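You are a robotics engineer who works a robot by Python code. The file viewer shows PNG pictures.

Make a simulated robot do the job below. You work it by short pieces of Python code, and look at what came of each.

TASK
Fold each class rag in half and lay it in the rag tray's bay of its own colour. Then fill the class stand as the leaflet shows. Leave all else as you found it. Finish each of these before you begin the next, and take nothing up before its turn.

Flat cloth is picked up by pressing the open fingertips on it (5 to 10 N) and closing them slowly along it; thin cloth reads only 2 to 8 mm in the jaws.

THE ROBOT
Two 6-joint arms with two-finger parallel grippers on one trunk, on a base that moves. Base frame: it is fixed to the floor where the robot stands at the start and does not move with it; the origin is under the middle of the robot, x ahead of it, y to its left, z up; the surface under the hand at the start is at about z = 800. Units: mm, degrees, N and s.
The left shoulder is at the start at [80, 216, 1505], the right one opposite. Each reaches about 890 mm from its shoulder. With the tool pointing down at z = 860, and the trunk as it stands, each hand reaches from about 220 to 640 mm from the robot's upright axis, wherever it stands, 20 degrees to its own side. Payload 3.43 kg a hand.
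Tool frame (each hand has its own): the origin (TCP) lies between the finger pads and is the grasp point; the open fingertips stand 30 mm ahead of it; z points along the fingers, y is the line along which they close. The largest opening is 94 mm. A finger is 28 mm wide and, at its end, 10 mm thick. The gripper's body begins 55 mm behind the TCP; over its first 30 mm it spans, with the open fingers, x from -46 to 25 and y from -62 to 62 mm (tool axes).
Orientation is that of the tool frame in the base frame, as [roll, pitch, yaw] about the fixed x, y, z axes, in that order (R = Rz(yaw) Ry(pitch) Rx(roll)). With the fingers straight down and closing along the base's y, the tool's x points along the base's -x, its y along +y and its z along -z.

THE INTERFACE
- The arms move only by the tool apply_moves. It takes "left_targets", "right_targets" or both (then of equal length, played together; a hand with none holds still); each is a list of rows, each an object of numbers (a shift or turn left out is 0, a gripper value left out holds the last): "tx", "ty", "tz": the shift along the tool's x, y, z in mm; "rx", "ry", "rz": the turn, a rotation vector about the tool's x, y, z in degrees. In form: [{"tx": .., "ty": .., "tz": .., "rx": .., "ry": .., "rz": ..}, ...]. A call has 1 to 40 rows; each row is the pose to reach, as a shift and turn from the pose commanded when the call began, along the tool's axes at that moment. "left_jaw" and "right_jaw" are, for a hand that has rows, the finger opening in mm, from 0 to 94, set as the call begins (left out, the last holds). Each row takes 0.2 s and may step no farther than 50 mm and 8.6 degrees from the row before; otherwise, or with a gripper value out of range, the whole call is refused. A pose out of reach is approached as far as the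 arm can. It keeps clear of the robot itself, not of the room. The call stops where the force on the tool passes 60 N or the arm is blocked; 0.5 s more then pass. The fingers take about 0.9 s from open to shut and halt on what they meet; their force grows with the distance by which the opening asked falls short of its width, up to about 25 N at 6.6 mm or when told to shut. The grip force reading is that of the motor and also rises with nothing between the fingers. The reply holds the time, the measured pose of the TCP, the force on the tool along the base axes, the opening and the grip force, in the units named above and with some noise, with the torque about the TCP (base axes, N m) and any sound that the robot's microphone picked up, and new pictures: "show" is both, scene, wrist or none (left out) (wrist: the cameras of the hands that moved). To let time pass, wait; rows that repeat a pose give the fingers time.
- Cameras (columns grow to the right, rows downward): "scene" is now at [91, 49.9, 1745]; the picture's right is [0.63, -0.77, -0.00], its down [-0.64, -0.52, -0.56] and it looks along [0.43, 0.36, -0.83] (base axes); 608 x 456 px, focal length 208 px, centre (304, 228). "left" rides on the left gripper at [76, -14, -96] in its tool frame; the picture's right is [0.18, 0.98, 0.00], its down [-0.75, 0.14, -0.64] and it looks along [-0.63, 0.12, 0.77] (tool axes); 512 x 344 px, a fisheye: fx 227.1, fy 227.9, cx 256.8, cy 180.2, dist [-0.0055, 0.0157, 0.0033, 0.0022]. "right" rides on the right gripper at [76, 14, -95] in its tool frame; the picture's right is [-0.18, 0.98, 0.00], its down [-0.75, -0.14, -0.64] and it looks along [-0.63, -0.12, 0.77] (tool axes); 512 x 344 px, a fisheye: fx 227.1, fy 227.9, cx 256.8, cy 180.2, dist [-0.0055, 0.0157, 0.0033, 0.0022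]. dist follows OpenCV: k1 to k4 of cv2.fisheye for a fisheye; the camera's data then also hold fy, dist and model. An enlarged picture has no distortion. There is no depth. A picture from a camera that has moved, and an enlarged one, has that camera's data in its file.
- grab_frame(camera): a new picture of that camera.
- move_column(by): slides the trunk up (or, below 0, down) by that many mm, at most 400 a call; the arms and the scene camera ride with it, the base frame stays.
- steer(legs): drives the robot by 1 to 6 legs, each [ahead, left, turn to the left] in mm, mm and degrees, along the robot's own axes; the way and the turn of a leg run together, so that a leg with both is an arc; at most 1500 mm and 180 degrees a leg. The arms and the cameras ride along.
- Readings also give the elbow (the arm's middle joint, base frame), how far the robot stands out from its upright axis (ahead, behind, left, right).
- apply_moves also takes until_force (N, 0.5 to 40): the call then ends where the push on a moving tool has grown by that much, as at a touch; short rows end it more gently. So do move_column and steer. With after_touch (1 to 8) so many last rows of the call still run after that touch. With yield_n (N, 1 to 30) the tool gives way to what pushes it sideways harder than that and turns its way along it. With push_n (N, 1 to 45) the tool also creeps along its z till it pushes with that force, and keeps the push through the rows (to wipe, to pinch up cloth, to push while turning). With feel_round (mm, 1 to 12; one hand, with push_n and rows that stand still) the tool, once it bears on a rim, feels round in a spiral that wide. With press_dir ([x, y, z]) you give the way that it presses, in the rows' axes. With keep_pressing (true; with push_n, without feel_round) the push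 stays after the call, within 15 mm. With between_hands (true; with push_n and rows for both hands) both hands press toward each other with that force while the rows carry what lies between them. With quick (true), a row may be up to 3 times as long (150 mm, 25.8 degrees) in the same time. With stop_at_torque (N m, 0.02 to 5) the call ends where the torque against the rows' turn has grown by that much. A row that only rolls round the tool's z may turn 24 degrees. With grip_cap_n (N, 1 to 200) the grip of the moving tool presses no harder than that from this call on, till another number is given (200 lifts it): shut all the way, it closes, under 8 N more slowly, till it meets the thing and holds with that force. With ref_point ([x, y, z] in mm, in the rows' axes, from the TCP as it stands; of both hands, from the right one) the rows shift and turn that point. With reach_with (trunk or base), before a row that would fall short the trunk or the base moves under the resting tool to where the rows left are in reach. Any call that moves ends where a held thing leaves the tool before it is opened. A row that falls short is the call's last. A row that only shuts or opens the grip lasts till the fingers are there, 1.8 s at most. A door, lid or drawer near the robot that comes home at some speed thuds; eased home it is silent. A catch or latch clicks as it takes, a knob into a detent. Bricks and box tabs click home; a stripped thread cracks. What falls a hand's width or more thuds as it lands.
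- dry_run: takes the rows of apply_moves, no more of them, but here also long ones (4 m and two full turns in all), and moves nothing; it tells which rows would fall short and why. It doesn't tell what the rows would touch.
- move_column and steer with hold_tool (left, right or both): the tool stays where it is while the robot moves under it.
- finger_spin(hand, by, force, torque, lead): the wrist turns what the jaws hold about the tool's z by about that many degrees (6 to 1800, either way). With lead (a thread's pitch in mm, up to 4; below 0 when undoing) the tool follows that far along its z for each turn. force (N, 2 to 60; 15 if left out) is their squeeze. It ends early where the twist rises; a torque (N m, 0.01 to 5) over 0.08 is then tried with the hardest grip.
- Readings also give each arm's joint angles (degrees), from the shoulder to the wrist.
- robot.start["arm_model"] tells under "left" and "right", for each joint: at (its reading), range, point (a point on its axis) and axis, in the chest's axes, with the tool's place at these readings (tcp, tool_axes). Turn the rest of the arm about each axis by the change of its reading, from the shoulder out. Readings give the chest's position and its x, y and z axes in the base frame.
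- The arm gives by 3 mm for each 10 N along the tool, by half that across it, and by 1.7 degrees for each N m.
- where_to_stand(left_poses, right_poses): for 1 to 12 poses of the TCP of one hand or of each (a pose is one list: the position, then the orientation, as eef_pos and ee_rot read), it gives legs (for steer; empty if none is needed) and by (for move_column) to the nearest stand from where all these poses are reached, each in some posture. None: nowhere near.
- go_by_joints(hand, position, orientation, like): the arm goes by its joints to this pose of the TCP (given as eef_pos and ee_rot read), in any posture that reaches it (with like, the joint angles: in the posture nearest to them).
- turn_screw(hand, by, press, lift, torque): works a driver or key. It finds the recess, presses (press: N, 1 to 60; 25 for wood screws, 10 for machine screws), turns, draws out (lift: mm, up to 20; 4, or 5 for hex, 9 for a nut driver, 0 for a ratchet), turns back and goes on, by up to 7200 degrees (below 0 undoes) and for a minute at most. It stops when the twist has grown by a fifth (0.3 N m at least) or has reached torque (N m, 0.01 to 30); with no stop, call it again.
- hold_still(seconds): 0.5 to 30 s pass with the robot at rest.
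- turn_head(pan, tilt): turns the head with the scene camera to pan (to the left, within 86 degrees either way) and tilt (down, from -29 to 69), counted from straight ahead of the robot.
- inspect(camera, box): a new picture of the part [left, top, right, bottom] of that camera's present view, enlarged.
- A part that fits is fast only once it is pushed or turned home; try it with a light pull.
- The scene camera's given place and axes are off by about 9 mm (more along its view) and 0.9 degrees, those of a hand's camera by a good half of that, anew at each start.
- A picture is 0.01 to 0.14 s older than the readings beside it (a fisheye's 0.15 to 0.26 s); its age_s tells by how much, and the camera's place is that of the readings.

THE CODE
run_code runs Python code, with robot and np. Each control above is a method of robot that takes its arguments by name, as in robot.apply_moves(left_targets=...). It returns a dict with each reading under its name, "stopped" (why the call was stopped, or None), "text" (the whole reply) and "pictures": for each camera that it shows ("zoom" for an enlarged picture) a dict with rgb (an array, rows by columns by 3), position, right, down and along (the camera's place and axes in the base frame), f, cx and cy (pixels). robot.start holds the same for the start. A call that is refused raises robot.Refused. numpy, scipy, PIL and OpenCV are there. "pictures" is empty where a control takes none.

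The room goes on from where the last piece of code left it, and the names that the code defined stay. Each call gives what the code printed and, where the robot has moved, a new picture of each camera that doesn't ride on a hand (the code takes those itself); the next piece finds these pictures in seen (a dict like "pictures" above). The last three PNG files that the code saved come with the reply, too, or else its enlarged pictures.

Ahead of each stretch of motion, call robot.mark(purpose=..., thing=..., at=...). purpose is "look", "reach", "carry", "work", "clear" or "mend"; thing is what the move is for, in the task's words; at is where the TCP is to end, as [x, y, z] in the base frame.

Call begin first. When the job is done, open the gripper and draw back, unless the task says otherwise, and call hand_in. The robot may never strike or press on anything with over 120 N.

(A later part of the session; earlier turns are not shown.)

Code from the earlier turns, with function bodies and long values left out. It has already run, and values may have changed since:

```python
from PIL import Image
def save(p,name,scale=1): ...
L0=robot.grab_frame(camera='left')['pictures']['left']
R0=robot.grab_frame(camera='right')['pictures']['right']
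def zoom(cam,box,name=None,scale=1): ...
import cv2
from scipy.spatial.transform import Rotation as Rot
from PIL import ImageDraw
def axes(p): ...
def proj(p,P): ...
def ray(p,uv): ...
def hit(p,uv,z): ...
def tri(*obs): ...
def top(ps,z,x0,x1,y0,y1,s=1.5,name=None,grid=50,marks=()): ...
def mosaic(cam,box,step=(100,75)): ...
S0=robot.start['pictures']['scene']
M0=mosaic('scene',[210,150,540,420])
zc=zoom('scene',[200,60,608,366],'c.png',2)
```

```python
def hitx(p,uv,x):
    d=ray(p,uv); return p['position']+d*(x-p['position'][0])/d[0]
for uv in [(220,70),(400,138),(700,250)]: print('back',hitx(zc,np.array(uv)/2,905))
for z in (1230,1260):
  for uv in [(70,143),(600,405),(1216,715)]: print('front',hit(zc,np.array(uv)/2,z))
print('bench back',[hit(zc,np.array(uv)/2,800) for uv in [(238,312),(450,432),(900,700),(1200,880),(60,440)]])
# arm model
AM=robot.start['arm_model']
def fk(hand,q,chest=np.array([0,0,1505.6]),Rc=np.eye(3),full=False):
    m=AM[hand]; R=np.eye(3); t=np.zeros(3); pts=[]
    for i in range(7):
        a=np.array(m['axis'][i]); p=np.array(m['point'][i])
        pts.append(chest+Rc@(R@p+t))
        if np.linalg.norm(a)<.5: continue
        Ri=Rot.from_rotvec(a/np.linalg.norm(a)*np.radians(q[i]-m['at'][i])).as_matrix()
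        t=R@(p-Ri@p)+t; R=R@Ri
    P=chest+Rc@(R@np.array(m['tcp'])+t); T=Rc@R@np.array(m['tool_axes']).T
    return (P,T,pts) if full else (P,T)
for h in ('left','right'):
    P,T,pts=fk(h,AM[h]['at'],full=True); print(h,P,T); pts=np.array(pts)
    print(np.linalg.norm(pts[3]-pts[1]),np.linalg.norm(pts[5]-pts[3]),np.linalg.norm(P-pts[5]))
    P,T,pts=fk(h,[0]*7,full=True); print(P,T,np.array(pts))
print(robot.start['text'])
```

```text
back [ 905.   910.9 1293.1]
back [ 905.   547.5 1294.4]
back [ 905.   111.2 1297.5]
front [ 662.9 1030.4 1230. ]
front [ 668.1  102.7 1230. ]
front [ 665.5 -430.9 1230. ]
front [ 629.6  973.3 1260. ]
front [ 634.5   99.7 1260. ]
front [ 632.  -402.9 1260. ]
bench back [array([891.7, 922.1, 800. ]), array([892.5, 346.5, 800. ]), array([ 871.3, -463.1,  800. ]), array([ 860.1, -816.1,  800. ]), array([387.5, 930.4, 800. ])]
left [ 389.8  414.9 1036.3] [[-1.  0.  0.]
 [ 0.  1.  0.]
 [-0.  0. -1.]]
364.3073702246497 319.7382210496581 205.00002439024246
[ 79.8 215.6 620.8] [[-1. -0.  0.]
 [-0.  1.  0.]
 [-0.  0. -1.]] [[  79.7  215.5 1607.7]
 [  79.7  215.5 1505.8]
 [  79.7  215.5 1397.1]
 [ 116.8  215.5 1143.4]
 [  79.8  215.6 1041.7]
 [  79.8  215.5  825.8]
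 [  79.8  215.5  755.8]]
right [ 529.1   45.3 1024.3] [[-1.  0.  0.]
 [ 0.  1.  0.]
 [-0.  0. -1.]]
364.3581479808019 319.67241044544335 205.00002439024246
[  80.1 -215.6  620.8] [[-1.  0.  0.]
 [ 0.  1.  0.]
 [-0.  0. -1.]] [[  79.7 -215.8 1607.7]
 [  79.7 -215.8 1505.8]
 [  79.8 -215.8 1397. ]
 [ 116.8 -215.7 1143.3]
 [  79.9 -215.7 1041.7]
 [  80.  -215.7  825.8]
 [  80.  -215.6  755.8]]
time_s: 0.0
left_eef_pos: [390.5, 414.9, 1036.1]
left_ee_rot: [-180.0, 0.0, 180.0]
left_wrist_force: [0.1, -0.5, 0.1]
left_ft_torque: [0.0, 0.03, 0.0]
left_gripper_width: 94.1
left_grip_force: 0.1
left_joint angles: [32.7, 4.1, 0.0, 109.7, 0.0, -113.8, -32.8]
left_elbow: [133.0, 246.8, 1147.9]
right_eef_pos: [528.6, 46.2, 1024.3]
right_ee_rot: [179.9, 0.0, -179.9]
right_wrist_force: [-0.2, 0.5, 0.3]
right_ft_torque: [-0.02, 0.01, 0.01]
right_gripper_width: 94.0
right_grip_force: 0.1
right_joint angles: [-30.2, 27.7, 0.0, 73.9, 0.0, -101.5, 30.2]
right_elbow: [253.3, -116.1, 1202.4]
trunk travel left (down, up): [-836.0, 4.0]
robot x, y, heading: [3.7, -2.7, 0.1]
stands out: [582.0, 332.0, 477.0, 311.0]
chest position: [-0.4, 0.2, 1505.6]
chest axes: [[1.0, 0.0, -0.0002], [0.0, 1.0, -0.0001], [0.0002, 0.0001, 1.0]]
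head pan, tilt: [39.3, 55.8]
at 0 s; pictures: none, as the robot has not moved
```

```python
from scipy.optimize import least_squares
def Rz(a): return Rot.from_euler('z',a,degrees=True).as_matrix()
def Ry(a): return Rot.from_euler('y',a,degrees=True).as_matrix()
def Rx(a): return Rot.from_euler('x',a,degrees=True).as_matrix()
RD=np.diag([-1.,1,-1])
def rpy(R): return Rot.from_matrix(R).as_euler('xyz',degrees=True)
def Rof(e): return Rot.from_euler('xyz',e,degrees=True).as_matrix()
IDX=[0,1,3,4,5,6]
def ik(hand,P,R,base=(0,0,0),dz=0,q0=None):
    chest=np.array([base[0],base[1],1505.6+dz]);Rc=Rz(base[2])
    rg=np.array(AM[hand]['range'])[IDX]
    def full(x):
        q=np.zeros(7);q[IDX]=x;return q
    def f(x):
        p,T=fk(hand,full(x),chest,Rc)
        return np.r_[p-P,Rot.from_matrix(T@R.T).as_rotvec()*300]
    if q0 is None:
        sg=1 if hand=='left' else -1
        w=Rc.T@(np.array(P)-205*R[:,2]-chest)-np.array([80,216*sg,0])
        az=np.degrees(np.arctan2(w[1],w[0]))
        best=None
        for r in (-90,0,90):
            x0=np.clip([az*sg,30,80,0,-90,r],rg[:,0]+1,rg[:,1]-1)
            s=least_squares(f,x0,bounds=(rg[:,0],rg[:,1]))
            if best is None or s.cost<best.cost-1e-3: best=s
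            if best.cost<1e-3: break
        s=best
    else: s=least_squares(f,np.clip(np.array(q0)[IDX],rg[:,0]+.1,rg[:,1]-.1),bounds=(rg[:,0],rg[:,1]))
    q=full(s.x); return q,float(np.linalg.norm(s.fun)),fk(hand,q,chest,Rc,True)[2]
RL=Rz(-90)@RD; RR=Rz(90)@RD
for base,dz in [((0,0,0),-200),((0,0,0),-300),((80,40,0),-150),((80,40,0),-220),((120,40,0),-150)]:
    print(base,dz)
    for nm,x,yl,yr,z,t in [('pinch',465,70,-85,832,0),('lift',500,85,-70,980,10),('far',825,165,10,945,30),('far45',815,165,10,935,45),('down',705,165,10,845,30),('blue',460,360,200,832,0)]:
        s=''
        for h,y,R in (('left',yl,RL),('right',yr,RR)):
            q,e,pts=ik(h,np.array([x,y,z]),Ry(-t)@R,base,dz); s+=f' | {q[IDX].round()} e{e:.0f}'
        print('  ',nm,s)
zc=zoom('scene',[240,300,440,456],'c.png',2)
```

```text
(0, 0, 0) -200
   pinch  | [ -21.   10.  101.    0. -111.  -69.] e0 | [ -19.   10.  102.    0. -112.  -71.] e0
   lift  | [ -19.   15.  115.   -4. -115.  -74.] e47 | [ -21.   16.  114.   -4. -115.  -72.] e46
   far  | [ -4.  58.  36.  -3. -63. -85.] e0 | [-19.  69.  12. -12. -52. -66.] e19
   far45  | [ -5.  43.  57.  -4. -55. -84.] e0 | [-21.  54.  35. -20. -48. -61.] e0
   down  | [ -6.  29.  71.  -3. -70. -84.] e0 | [-23.  38.  56. -13. -66. -64.] e0
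   blue  | [  21.   10.  102.   -0. -112. -111.] e0 | [-48.  36.  61.   0. -97. -42.] e0
(0, 0, 0) -300
   pinch  | [ -21.   12.  111.    0. -115.  -69.] e56 | [ -19.   11.  112.    0. -115.  -71.] e57
   lift  | [ -19.   19.  121.   -5. -115.  -74.] e112 | [ -21.   20.  119.   -5. -115.  -73.] e111
   far  | [ -4.  60.  49.  -2. -79. -86.] e0 | [-19.  77.  12. -11. -61. -68.] e2
   far45  | [ -5.  46.  68.  -4. -70. -85.] e0 | [-21.  55.  52. -16. -64. -68.] e0
   down  | [ -6.  32.  84.  -3. -86. -85.] e0 | [-23.  39.  71. -12. -82. -68.] e0
   blue  | [  21.   11.  112.   -0. -115. -111.] e57 | [ -48.   39.   74.    0. -113.  -42.] e0
(80, 40, 0) -150
   pinch  | [ -31.    1.  104.    0. -104.  -59.] e0 | [ -17.   -6.  110.    0. -105.  -73.] e0
   lift  | [ -29.    4.  123.   -6. -115.  -64.] e27 | [ -19.    0.  128.   -4. -115.  -73.] e27
   far  | [ -9.  38.  64.  -5. -72. -81.] e0 | [-18.  43.  55. -10. -70. -71.] e0
   far45  | [-10.  27.  74.  -8. -58. -78.] e0 | [-20.  32.  67. -17. -57. -66.] e0
   down  | [-12.  15.  82.  -6. -68. -78.] e0 | [-23.  20.  75. -12. -68. -65.] e0
   blue  | [  19.   -6.  110.   -0. -105. -109.] e0 | [-51.  20.  78.   0. -98. -39.] e0
(80, 40, 0) -220
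   pinch  | [ -31.    2.  114.    0. -115.  -59.] e8 | [ -17.   -4.  120.    0. -115.  -73.] e10
   lift  | [ -29.    5.  129.   -6. -115.  -65.] e74 | [ -19.    1.  134.   -4. -115.  -74.] e75
   far  | [ -9.  40.  72.  -5. -83. -82.] e0 | [-18.  45.  65.  -9. -81. -73.] e0
   far45  | [-10.  30.  83.  -8. -69. -80.] e0 | [-20.  34.  76. -15. -68. -70.] e0
   down  | [-12.  17.  93.  -6. -80. -79.] e0 | [-23.  21.  86. -11. -80. -68.] e0
   blue  | [  19.   -4.  120.   -0. -115. -109.] e10 | [ -51.   22.   88.    0. -110.  -39.] e0
(120, 40, 0) -150
   pinch  | [ -35.   -5.  110.    0. -105.  -55.] e0 | [ -19.  -12.  116.    0. -105.  -71.] e0
   lift  | [ -33.   -1.  129.   -6. -115.  -61.] e31 | [ -22.   -6.  134.   -4. -115.  -71.] e29
   far  | [-10.  31.  77.  -5. -78. -80.] e0 | [-20.  35.  69. -10. -76. -70.] e0
   far45  | [-11.  21.  85.  -9. -61. -78.] e0 | [-22.  25.  78. -17. -61. -66.] e0
   down  | [-13.   9.  91.  -7. -71. -77.] e0 | [-25.  14.  84. -13. -71. -64.] e0
   blue  | [  22.  -12.  116.   -0. -105. -112.] e0 | [ -55.   16.   84.    0. -100.  -35.] e0
at 0 s; pictures: c.png
```

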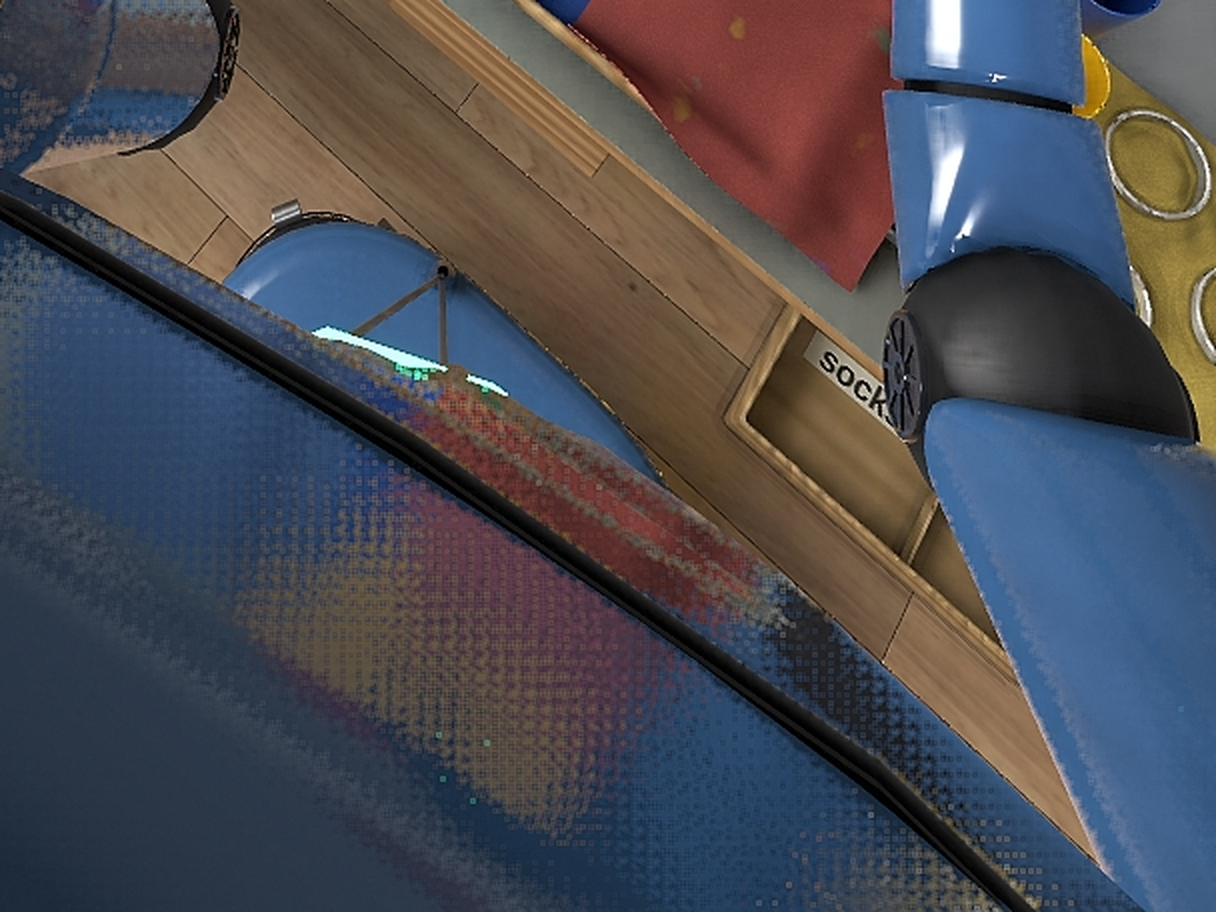

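```python
from scipy.spatial.transform import Slerp
from scipy.ndimage import uniform_filter1d
ST=dict(robot.start)
def upd(r):
    for k,v in r.items():
        if k not in('pictures',): ST[k]=v
    return r
def pose(h): return np.array(ST[h+'_eef_pos'],float),Rof(ST[h+'_ee_rot'])
def brief(r=None):
    r=r or ST
    print('t',r['time_s'],'stopped:',r['stopped'],'chest',np.array(r['chest position']))
    for h in('left','right'):
        print(' ',h,np.array(r[h+'_eef_pos']),np.array(r[h+'_ee_rot']),'F',np.array(r[h+'_wrist_force']),'w',r[h+'_gripper_width'],'g',r[h+'_grip_force'],'q',np.array(r[h+'_joint angles'])[IDX].round())
    known=('time_s','left_','right_','trunk travel','robot x','stands out','chest','head pan')
    for l in r['text'].split('\n'):
        if l.strip() and not l.startswith(known): print('  >',l)
def plan(W,v=40,w=7.5,rad=25,ease=2,start=None):
    """W: {hand:[(P,R),..]} same count. returns {hand:[(P,R) per row]}"""
    hs=list(W); n=len(W[hs[0]])
    K={h:[(start or {}).get(h) or pose(h)]+[(np.array(p,float),R) for p,R in W[h]] for h in hs}
    def cost(a,b): return max(np.linalg.norm(a[0]-b[0])/v,np.degrees(Rot.from_matrix(a[1].T@b[1]).magnitude())/w,1e-3)
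    c=np.r_[0,np.cumsum([max(cost(K[h][i],K[h][i+1]) for h in hs) for i in range(n)])]
    M=1200; s=np.linspace(0,c[-1],M); D={}
    k=int(min(M//3,rad/v/c[-1]*M))
    for h in hs:
        P=np.stack([np.interp(s,c,[a[0][j] for a in K[h]]) for j in range(3)],1)
        Q=Slerp(c,Rot.from_matrix([a[1] for a in K[h]]))(s).as_quat()
        for i in range(1,M):
            if Q[i]@Q[i-1]<0: Q[i]*=-1
        X=np.c_[P,Q]
        if k>0 and n>1:
            Xp=np.r_[2*X[0]-X[k:0:-1],X,2*X[-1]-X[-2:-k-2:-1]]
            X=uniform_filter1d(Xp,2*k+1,axis=0)[k:-k]
        D[h]=X
    N=max(1,int(np.ceil(c[-1]+ease*0.75))) if c[-1]>0.6 else 1
    wt=np.array([min(1,(i+1)/(ease+1),(N-i)/(ease+1)) for i in range(N)]) 
    while c[-1]/wt.sum()*wt.max()>1.02:
        N+=1; wt=np.array([min(1,(i+1)/(ease+1),(N-i)/(ease+1)) for i in range(N)])
    t=np.cumsum(wt)/wt.sum()*c[-1]
    out={}
    for h in hs:
        X=np.stack([np.interp(t,s,D[h][:,j]) for j in range(7)],1)
        out[h]=[(x[:3],Rot.from_quat(x[3:]).as_matrix()) for x in X]
    return out
def rows(h,L,start=None):
    P0,R0=start or pose(h); o=[]
    for P,R in L:
        t=R0.T@(np.array(P)-P0); r=Rot.from_matrix(R0.T@R).as_rotvec(degrees=True)
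        o.append(dict(zip(('tx','ty','tz','rx','ry','rz'),[round(float(a),3) for a in np.r_[t,r]])))
    return o
def go(left=None,right=None,v=40,w=7.5,rad=25,ease=2,dry=False,hold=0,quiet=False,**kw):
    W={h:x for h,x in(('left',left),('right',right)) if x is not None}
    pl=plan(W,v,w,rad,ease)
    a={h+'_targets':rows(h,pl[h]+[pl[h][-1]]*hold) for h in pl}
    if dry:
        r=robot.dry_run(**a); print('dry',len(pl[list(pl)[0]]),'rows:',r['text']); return r
    r=upd(robot.apply_moves(**a,**kw))
    if not quiet: brief(r)
    return r
LOG=[]
def shot(cam,name=None,scale=2,tag=''):
    p=robot.grab_frame(camera=cam)['pictures'][cam]; p['cam']=cam; p['tag']=tag
    if cam!='scene': p['tool']=pose(cam)
    p['chest']=np.array(ST['chest position']); LOG.append(p)
    if name: save(p,name,scale)
    return p
print('base front',hit(zc,(255,165),200),hit(zc,(255,165),300),'socks',hit(zc,(362,209),100),hit(zc,(362,209),250))
go(left=[((463,72,1035),RL)],right=[((463,-85,1035),RR)],dry=True)
```

```text
base front [221.1  -0.4 200. ] [212.6   2.9 300. ] socks [ 313.1 -237.3  100. ] [ 292.8 -211.1  250. ]
dry 14 rows: every row is in reach
at 0 s; pictures: scene
```

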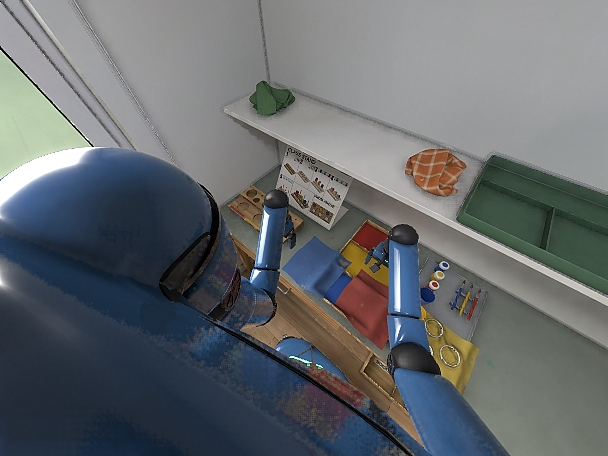

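```python
import time
def survey(cam,n=(4,3),box=None):
    b=shot(cam); ps=[]
    box=box or ([0,0,512,240] if cam!='scene' else [200,140,560,420])
    w=(box[2]-box[0])/n[0];h=(box[3]-box[1])/n[1]
    W,H=(512,344) if cam!='scene' else (608,456)
    for i in range(n[0]):
        for j in range(n[1]):
            bb=[max(0,box[0]+i*w-5),max(0,box[1]+j*h-5),min(W,box[0]+(i+1)*w+5),min(H,box[1]+(j+1)*h+5)]
            try: z=zoom(cam,[int(x) for x in bb]); ps.append(z)
            except Exception as e: print('zoom',bb,e)
    b['zooms']=ps
    return b
t=time.time()
V={}
V['L0']=survey('left',(5,2));V['R0']=survey('right',(5,2)); S0=dict(S0); S0['zooms']=M0; S0['cam']='scene'; V['S0']=S0
print(time.time()-t)
robot.mark(purpose='reach',thing='red class rag',at=[463,-6,1035])
r=go(left=[((463,72,1035),RL)],right=[((463,-85,1035),RR)],left_jaw=56,right_jaw=56)
V['L1']=survey('left',(5,2));V['R1']=survey('right',(5,2))
def vs(k): return [V[k]]+V[k]['zooms']
save(V['R1'],'a.png',2)
top(vs('L1'),805,280,880,-300,450,1.6,'b.png')
top(vs('R1'),805,280,880,-450,300,1.6,'c.png')
```

```text
14.350716590881348
t 3.4 stopped: None chest [  -0.2    0.1 1505.6]
  left [ 460.9   72.2 1033. ] [-179.9   -0.2   90.2] F [ 0.7  0.9 -0.4] w 56.2 g 0.2 q [ -21.   10.  102.   -0. -112.  -69.]
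  right [ 461.6  -85.7 1034.1] [-179.9    0.   -90.2] F [ 0.5 -0.6  0.1] w 55.7 g 0.0 q [ -19.    9.  103.    0. -112.  -71.]
  > left joints allow a turn about the tool's z of: [100.0, -240.0]
  > right joints allow a turn about the tool's z of: [240.0, -100.0]
at 3 s; pictures: scene, a.png, b.png, c.png
```

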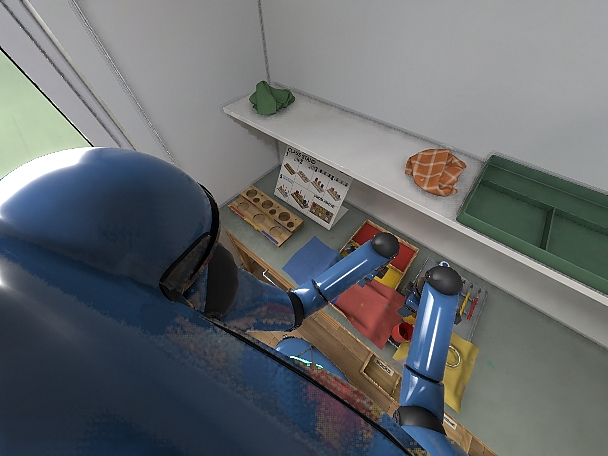

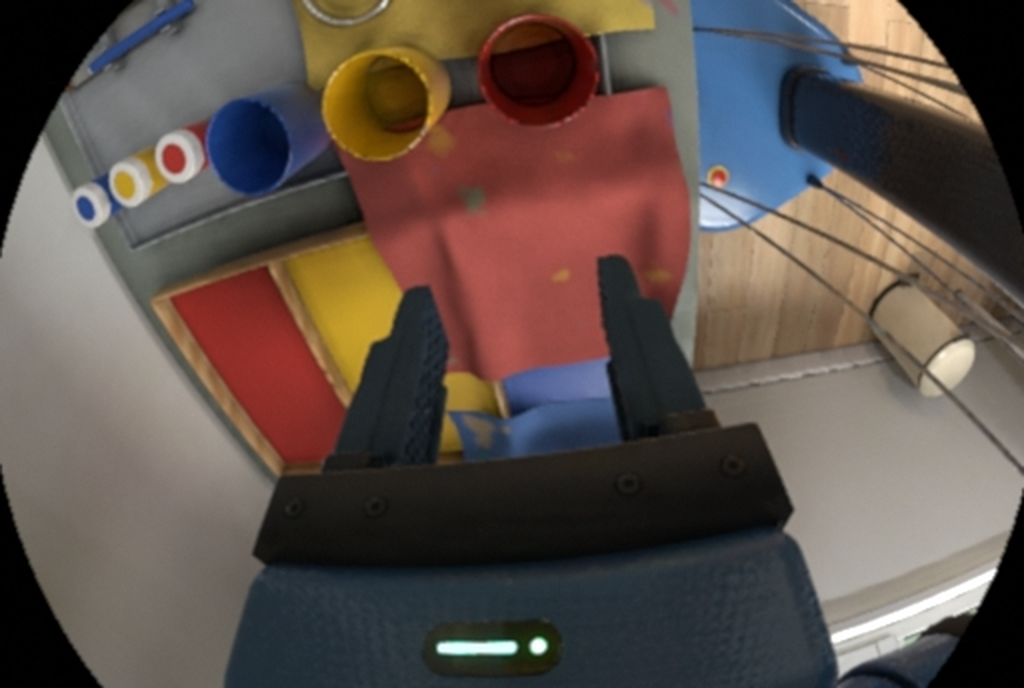

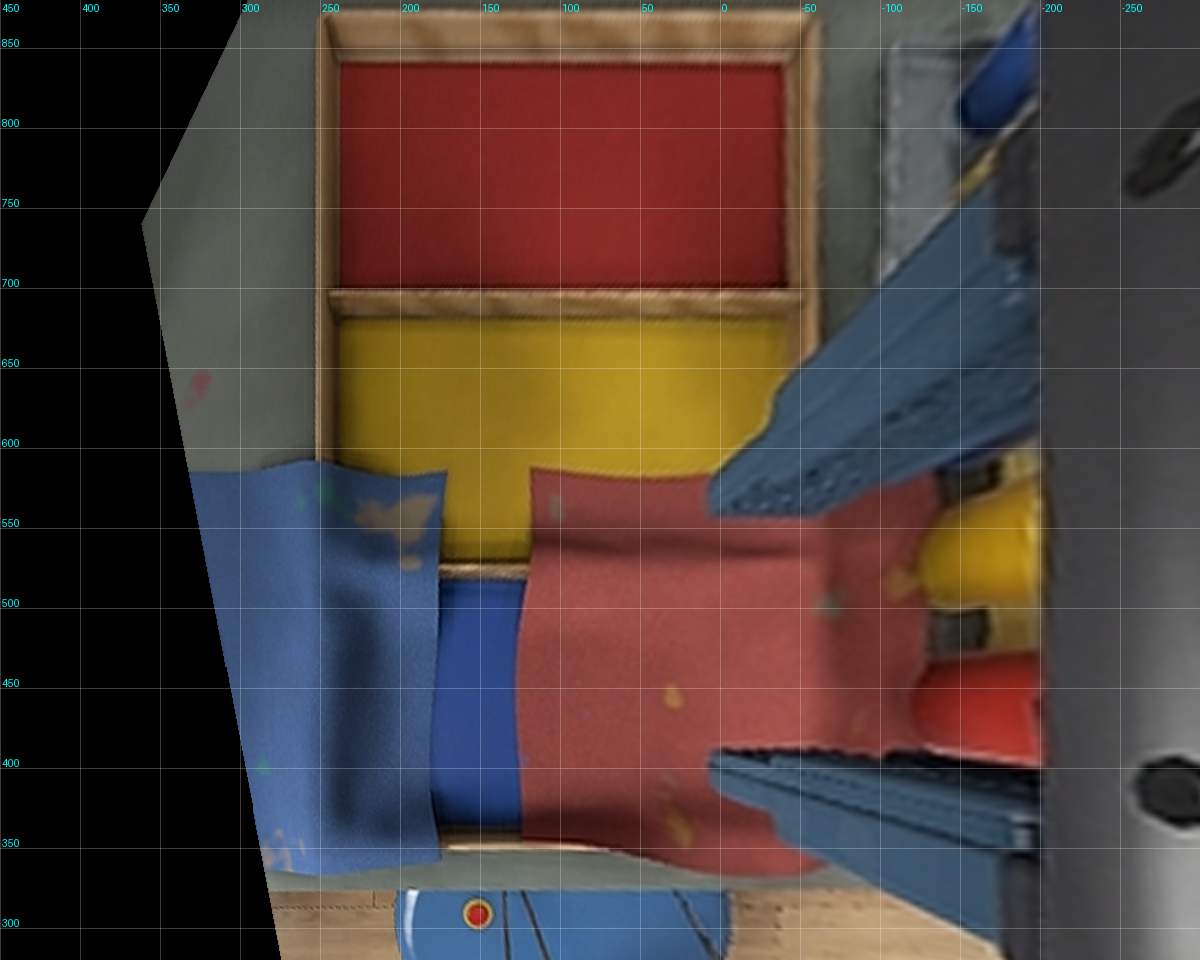

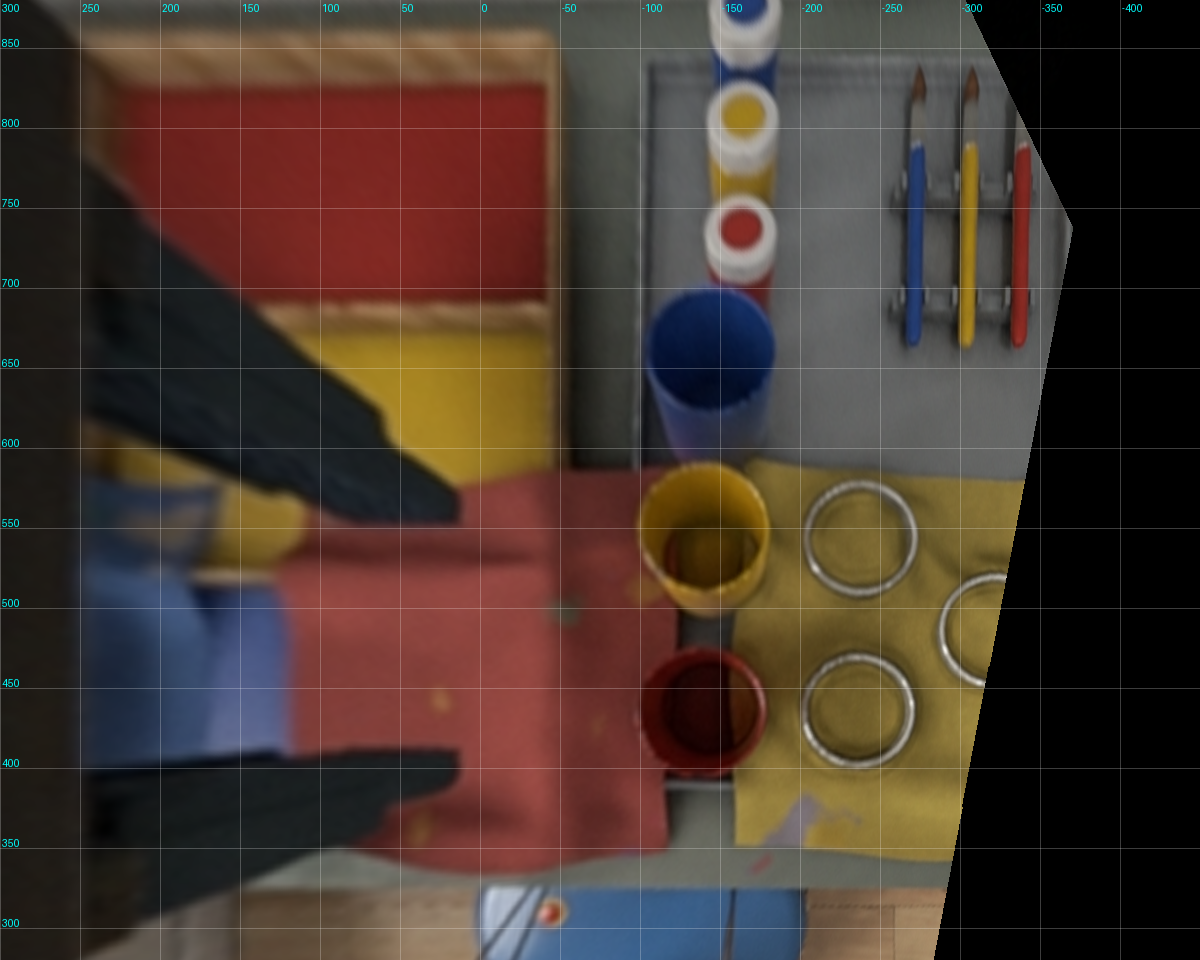

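```python
for k in ('L1','R1'):
    print(k,np.array([p['position'] for p in vs(k)]), V[k]['tool'][0]+V[k]['tool'][1]@np.array([76,-14 if k[0]=='L' else 14,-96]))
    print([ (p['rgb'].shape,p['f']) for p in vs(k)])
r=robot.grab_frame(camera='left'); print(r.keys(), r['text'])
V['S1']=survey('scene',(5,4))
top(vs('S1'),805,280,900,-500,1000,1.1,'a.png')
top(vs('S1'),820,380,680,460,960,3,'b.png')
```

```text
L1 [[ 447.6  149.6 1130.9]
 [ 447.6  149.6 1130.9]
 [ 447.6  149.6 1130.9]
 [ 447.6  149.6 1130.9]
 [ 447.6  149.6 1130.9]
 [ 447.6  149.6 1130.9]
 [ 447.6  149.6 1130.9]
 [ 447.6  149.6 1130.9]
 [ 447.6  149.6 1130.9]
 [ 447.6  149.6 1130.9]
 [ 447.6  149.6 1130.9]] [ 446.8  147.8 1129.3]
[((344, 512, 3), 227.1), ((512, 512, 3), 276.3), ((512, 512, 3), 119.4), ((512, 512, 3), 503.7), ((512, 512, 3), 720.7), ((512, 512, 3), 651.1), ((512, 512, 3), 852.9), ((512, 512, 3), 508.5), ((512, 512, 3), 725.9), ((512, 512, 3), 276.0), ((512, 512, 3), 119.4)]
R1 [[ 447.3 -161.6 1128.6]
 [ 447.3 -161.6 1128.6]
 [ 447.3 -161.6 1128.6]
 [ 447.3 -161.6 1128.6]
 [ 447.3 -161.6 1128.6]
 [ 447.3 -161.6 1128.6]
 [ 447.3 -161.6 1128.6]
 [ 447.3 -161.6 1128.6]
 [ 447.3 -161.6 1128.6]
 [ 447.3 -161.6 1128.6]
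 [ 447.3 -161.6 1128.6]] [ 447.2 -161.7 1130.1]
[((344, 512, 3), 227.1), ((512, 512, 3), 276.3), ((512, 512, 3), 119.4), ((512, 512, 3), 503.7), ((512, 512, 3), 720.7), ((512, 512, 3), 651.1), ((512, 512, 3), 852.9), ((512, 512, 3), 508.5), ((512, 512, 3), 725.9), ((512, 512, 3), 276.0), ((512, 512, 3), 119.4)]
dict_keys(['stopped', 'text', 'taken', 'pictures']) taken
at 3 s; pictures: a.png, b.png
```

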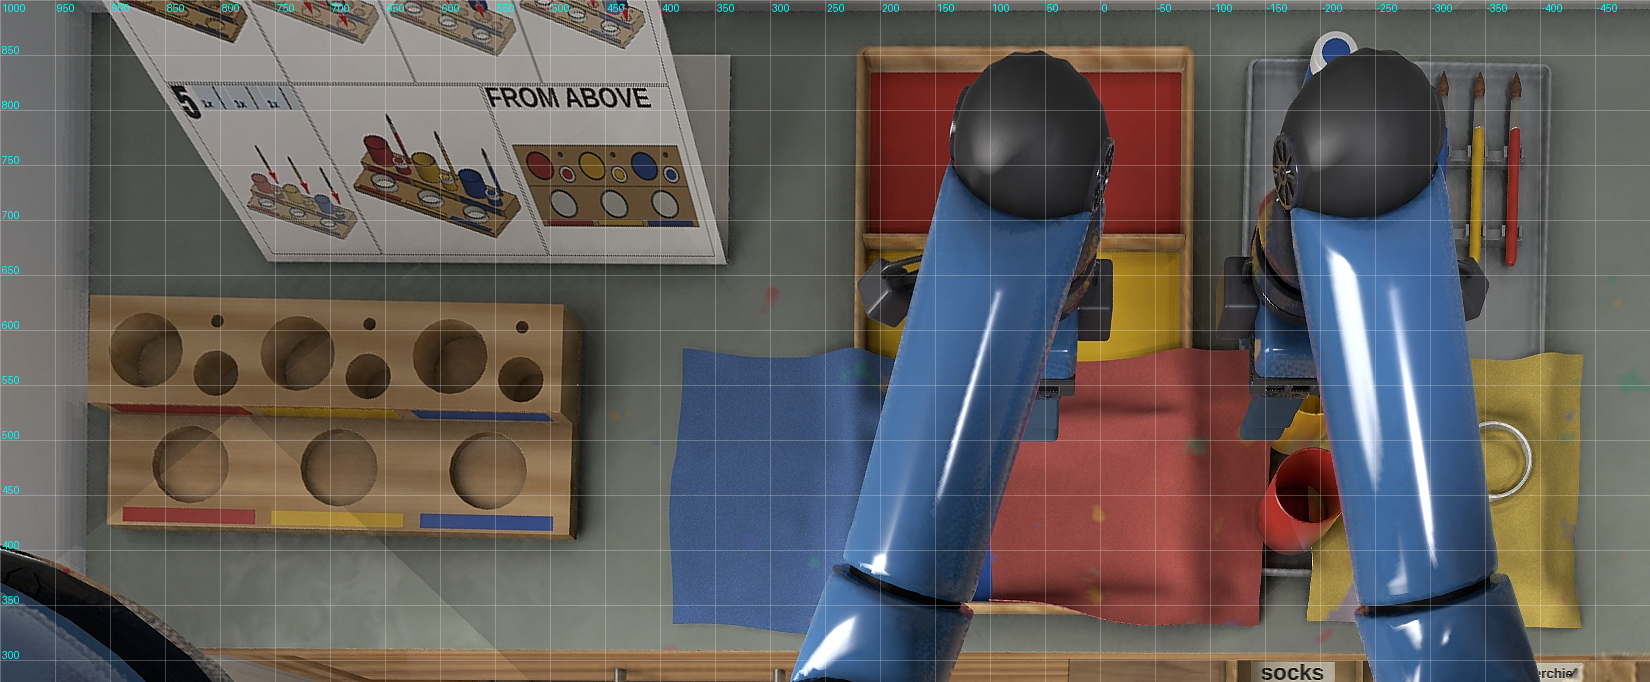

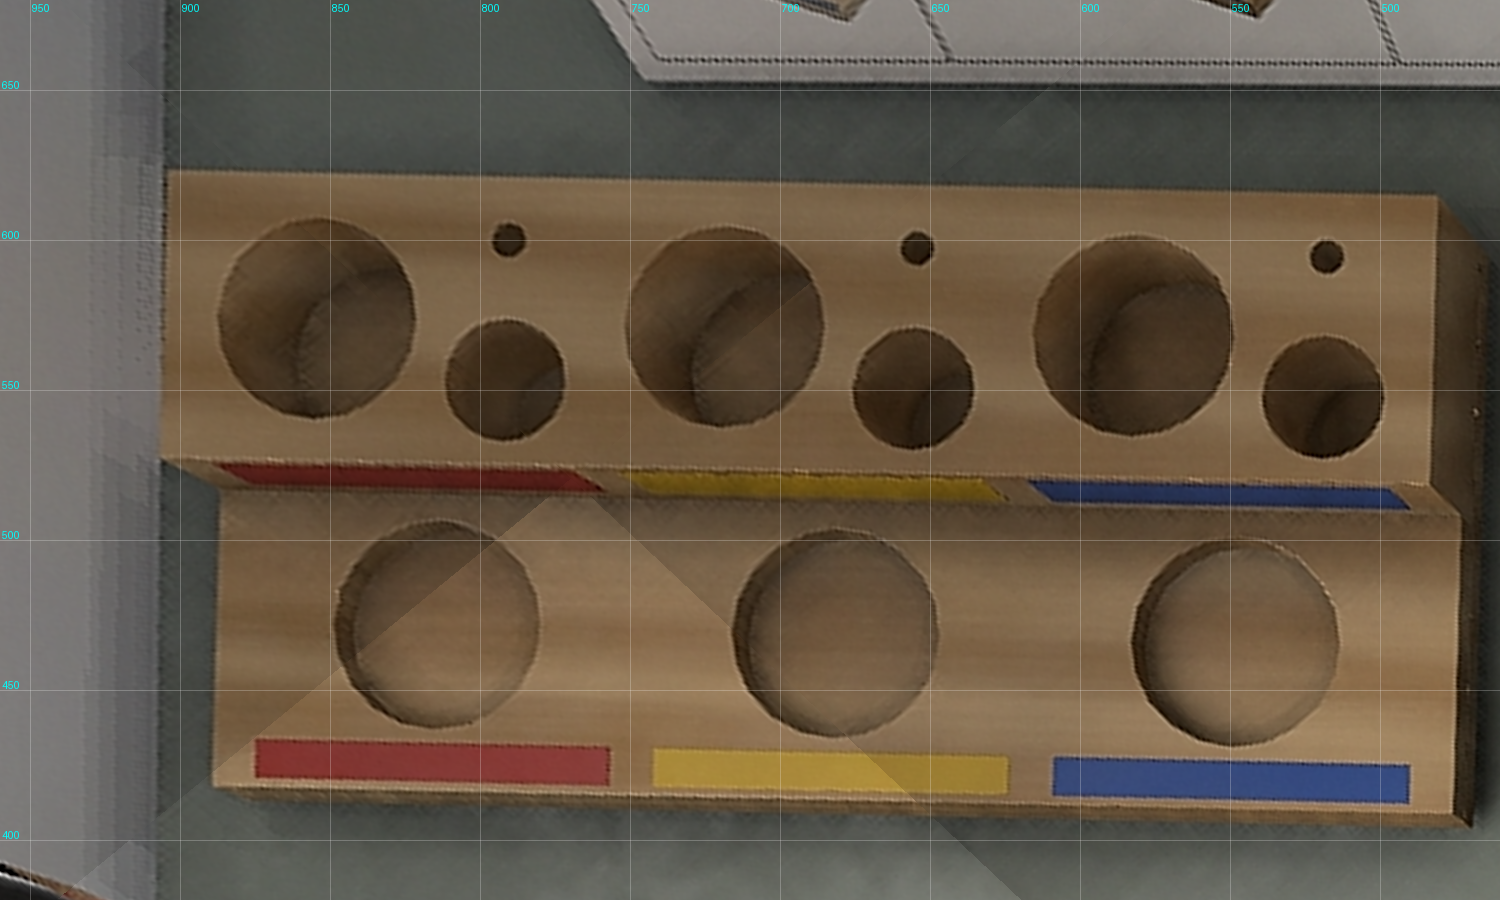

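```python
robot.mark(purpose='reach',thing='red class rag',at=[463,-6,872])
r=upd(robot.move_column(by=-163)); brief(r)
V['L2']=survey('left',(5,2));V['R2']=survey('right',(5,2))
for k in ('L2','R2'): print(k,V[k]['position'],V[k]['tool'][0]+V[k]['tool'][1]@np.array([76,-14 if k[0]=='L' else 14,-95.5]))
save(V['R2'],'a.png',2)
top(vs('L2'),812,300,660,-200,300,2.2,'b.png')
top(vs('R2'),812,300,660,-300,200,2.2,'c.png')
```

```text
t 5.9 stopped: None chest [   0.3   -0.1 1341.6]
  left [460.8  73.  872.5] [179.7   0.1  90.2] F [0.5 0.1 0. ] w 56.2 g 0.1 q [ -20.   10.  102.    0. -112.  -69.]
  right [462.3 -84.9 871.2] [-179.8   -0.1  -90.3] F [-0.5 -0.5 -0.1] w 55.7 g 0.0 q [ -19.   10.  103.    0. -112.  -71.]
L2 [447.2 149.6 968.9] [446.  149.1 967.8]
R2 [ 448.3 -161.4  966.2] [ 447.6 -160.7  966.8]
at 6 s; pictures: scene, a.png, b.png, c.png
```

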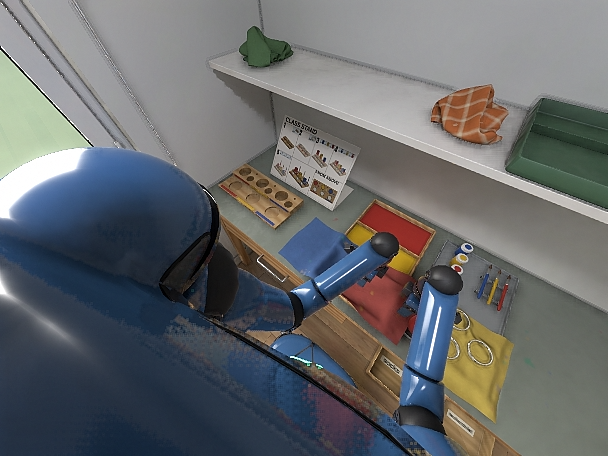

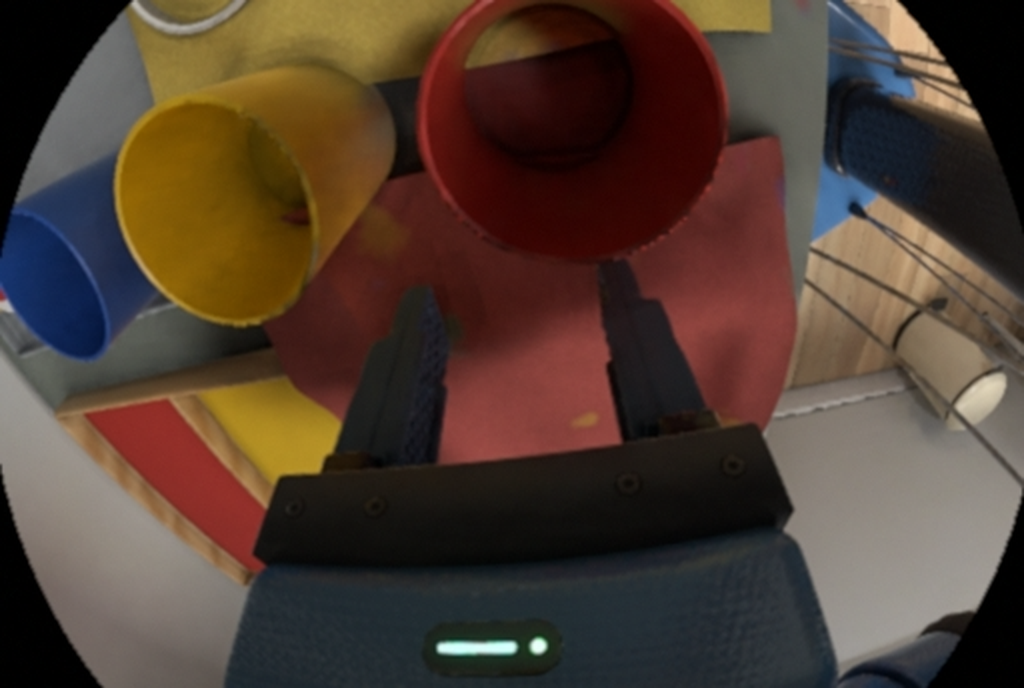

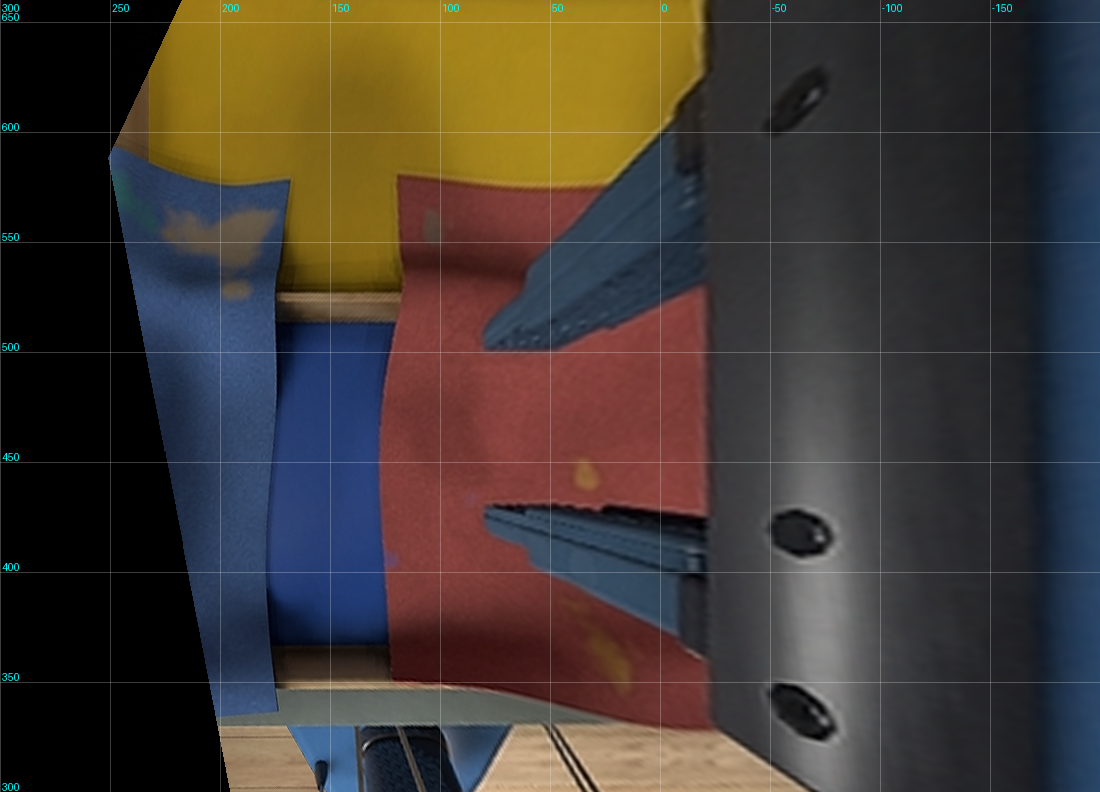

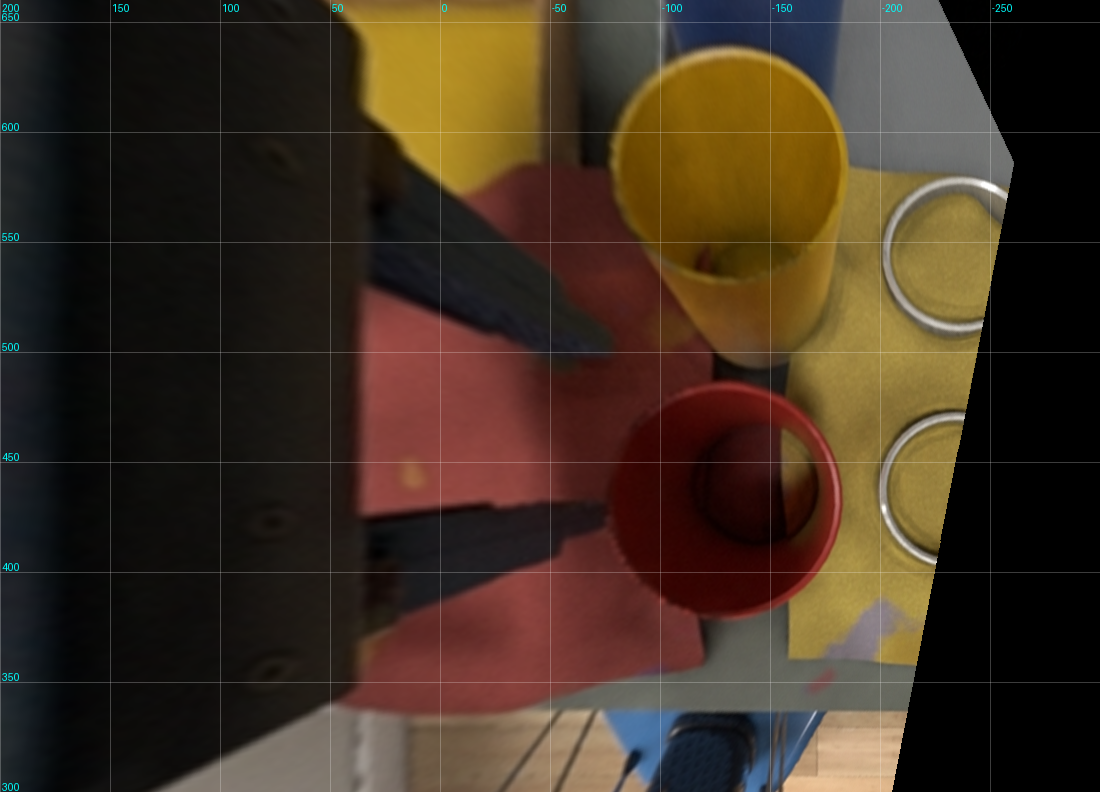

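```python
robot.mark(purpose='reach',thing='red class rag',at=[468,4,835])
r=go(left=[((471,85,860),RL),((471,85,843),RL)],right=[((464,-77,860),RR),((464,-77,838),RR)],v=14,rad=6,left_jaw=50,right_jaw=50,until_force=6)
Z=[{}]
r=upd(robot.apply_moves(left_targets=Z*6,right_targets=Z*6,push_n=7)); brief(r)
shot('left','a.png');shot('right','b.png');
```

```text
t 8.0 stopped: None chest [   0.4   -0.2 1341.5]
  left [470.9  84.8 840.9] [-179.8   -0.2   89.8] F [-0.6 -0.3  0.1] w 49.9 g 0.1 q [ -18.   10.   97.   -0. -107.  -72.]
  right [465.4 -78.6 839. ] [-180.     0.1  -89.9] F [ 0.4 -0.2  1.5] w 49.7 g 0.1 q [ -20.    9.   98.    0. -106.  -71.]
  > left joints allow a turn about the tool's z of: [100.0, -240.0]
  > right joints allow a turn about the tool's z of: [240.0, -100.0]
t 9.6 stopped: None chest [  -1.     0.  1341.2]
  left [471.7  85.5 836. ] [-179.9   -0.1   89.8] F [ 0.3 -1.2  7.4] w 49.9 g 0.0 q [ -18.   10.   96.   -0. -106.  -72.]
  right [463.3 -78.4 834.4] [-179.6    0.1  -89.8] F [ 0.2 -0.5  4.6] w 50.0 g 0.1 q [ -20.    9.   97.    0. -105.  -70.]
  > left joints allow a turn about the tool's z of: [100.0, -240.0]
  > right joints allow a turn about the tool's z of: [240.0, -100.0]
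at 10 s; pictures: scene, a.png, b.png
```

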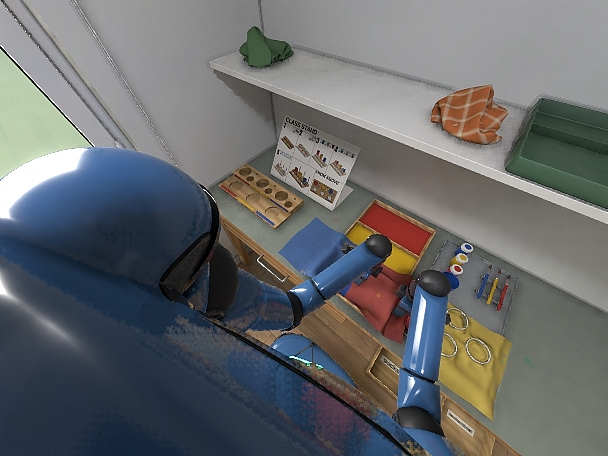

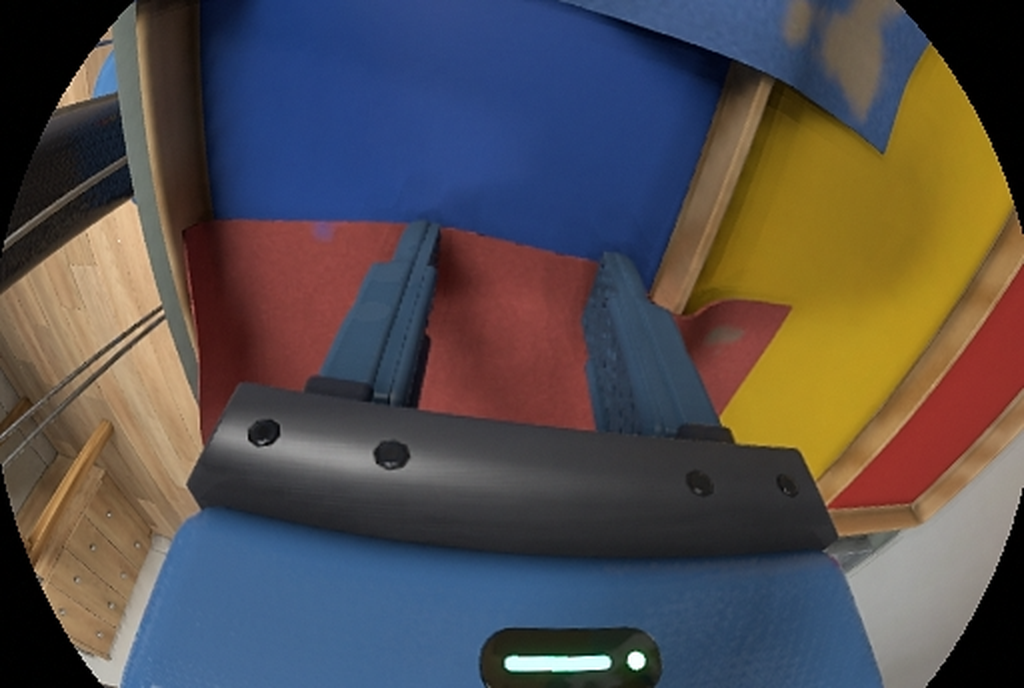

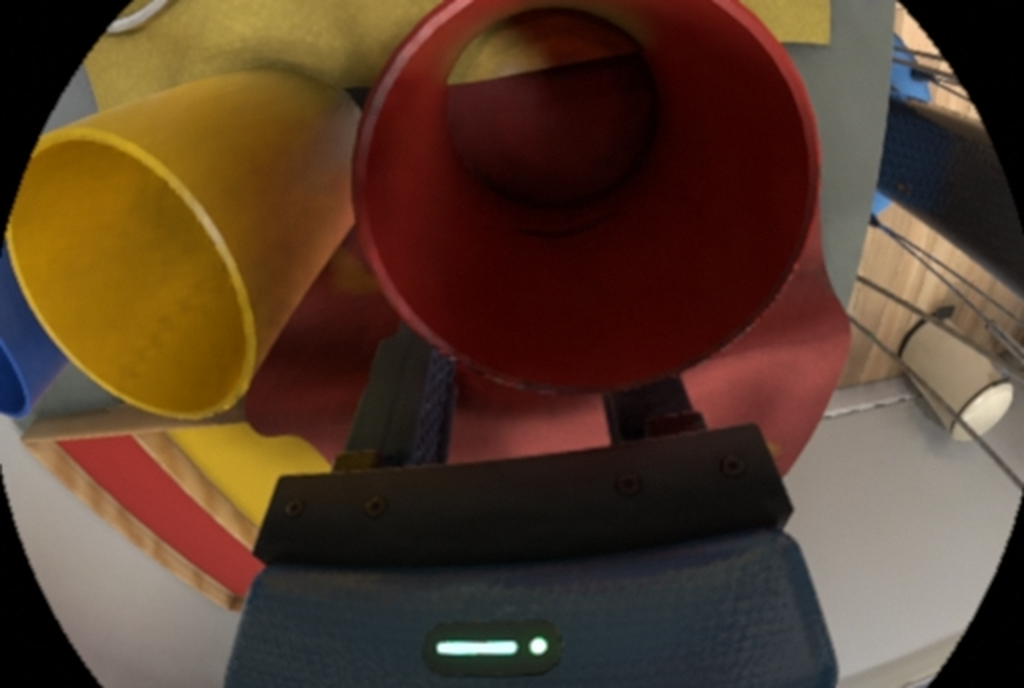

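```python
robot.mark(purpose='work',thing='red class rag',at=[468,4,835])
r=upd(robot.apply_moves(left_targets=Z*12,right_targets=Z*12,push_n=7,left_jaw=0,right_jaw=0,grip_cap_n=7)); brief(r)
shot('left','a.png');shot('right','b.png');zoom('scene',[320,240,470,360],'c.png',1.6);
```

```text
t 16.7 stopped: None chest [  -1.3   -0.4 1341.1]
  left [470.6  85.6 837.3] [-179.8   -0.2   89.7] F [-0.6 -1.2  6.2] w 5.1 g 7.7 q [ -18.   10.   96.   -0. -106.  -72.]
  right [463.8 -79.9 831.8] [-179.9   -0.1  -89.9] F [ 0.9 -2.5  7.4] w 3.4 g 8.5 q [ -20.    9.   96.   -0. -105.  -71.]
  > left joints allow a turn about the tool's z of: [100.0, -240.0]
  > right joints allow a turn about the tool's z of: [240.0, -100.0]
at 17 s; pictures: scene, a.png, b.png, c.png
```

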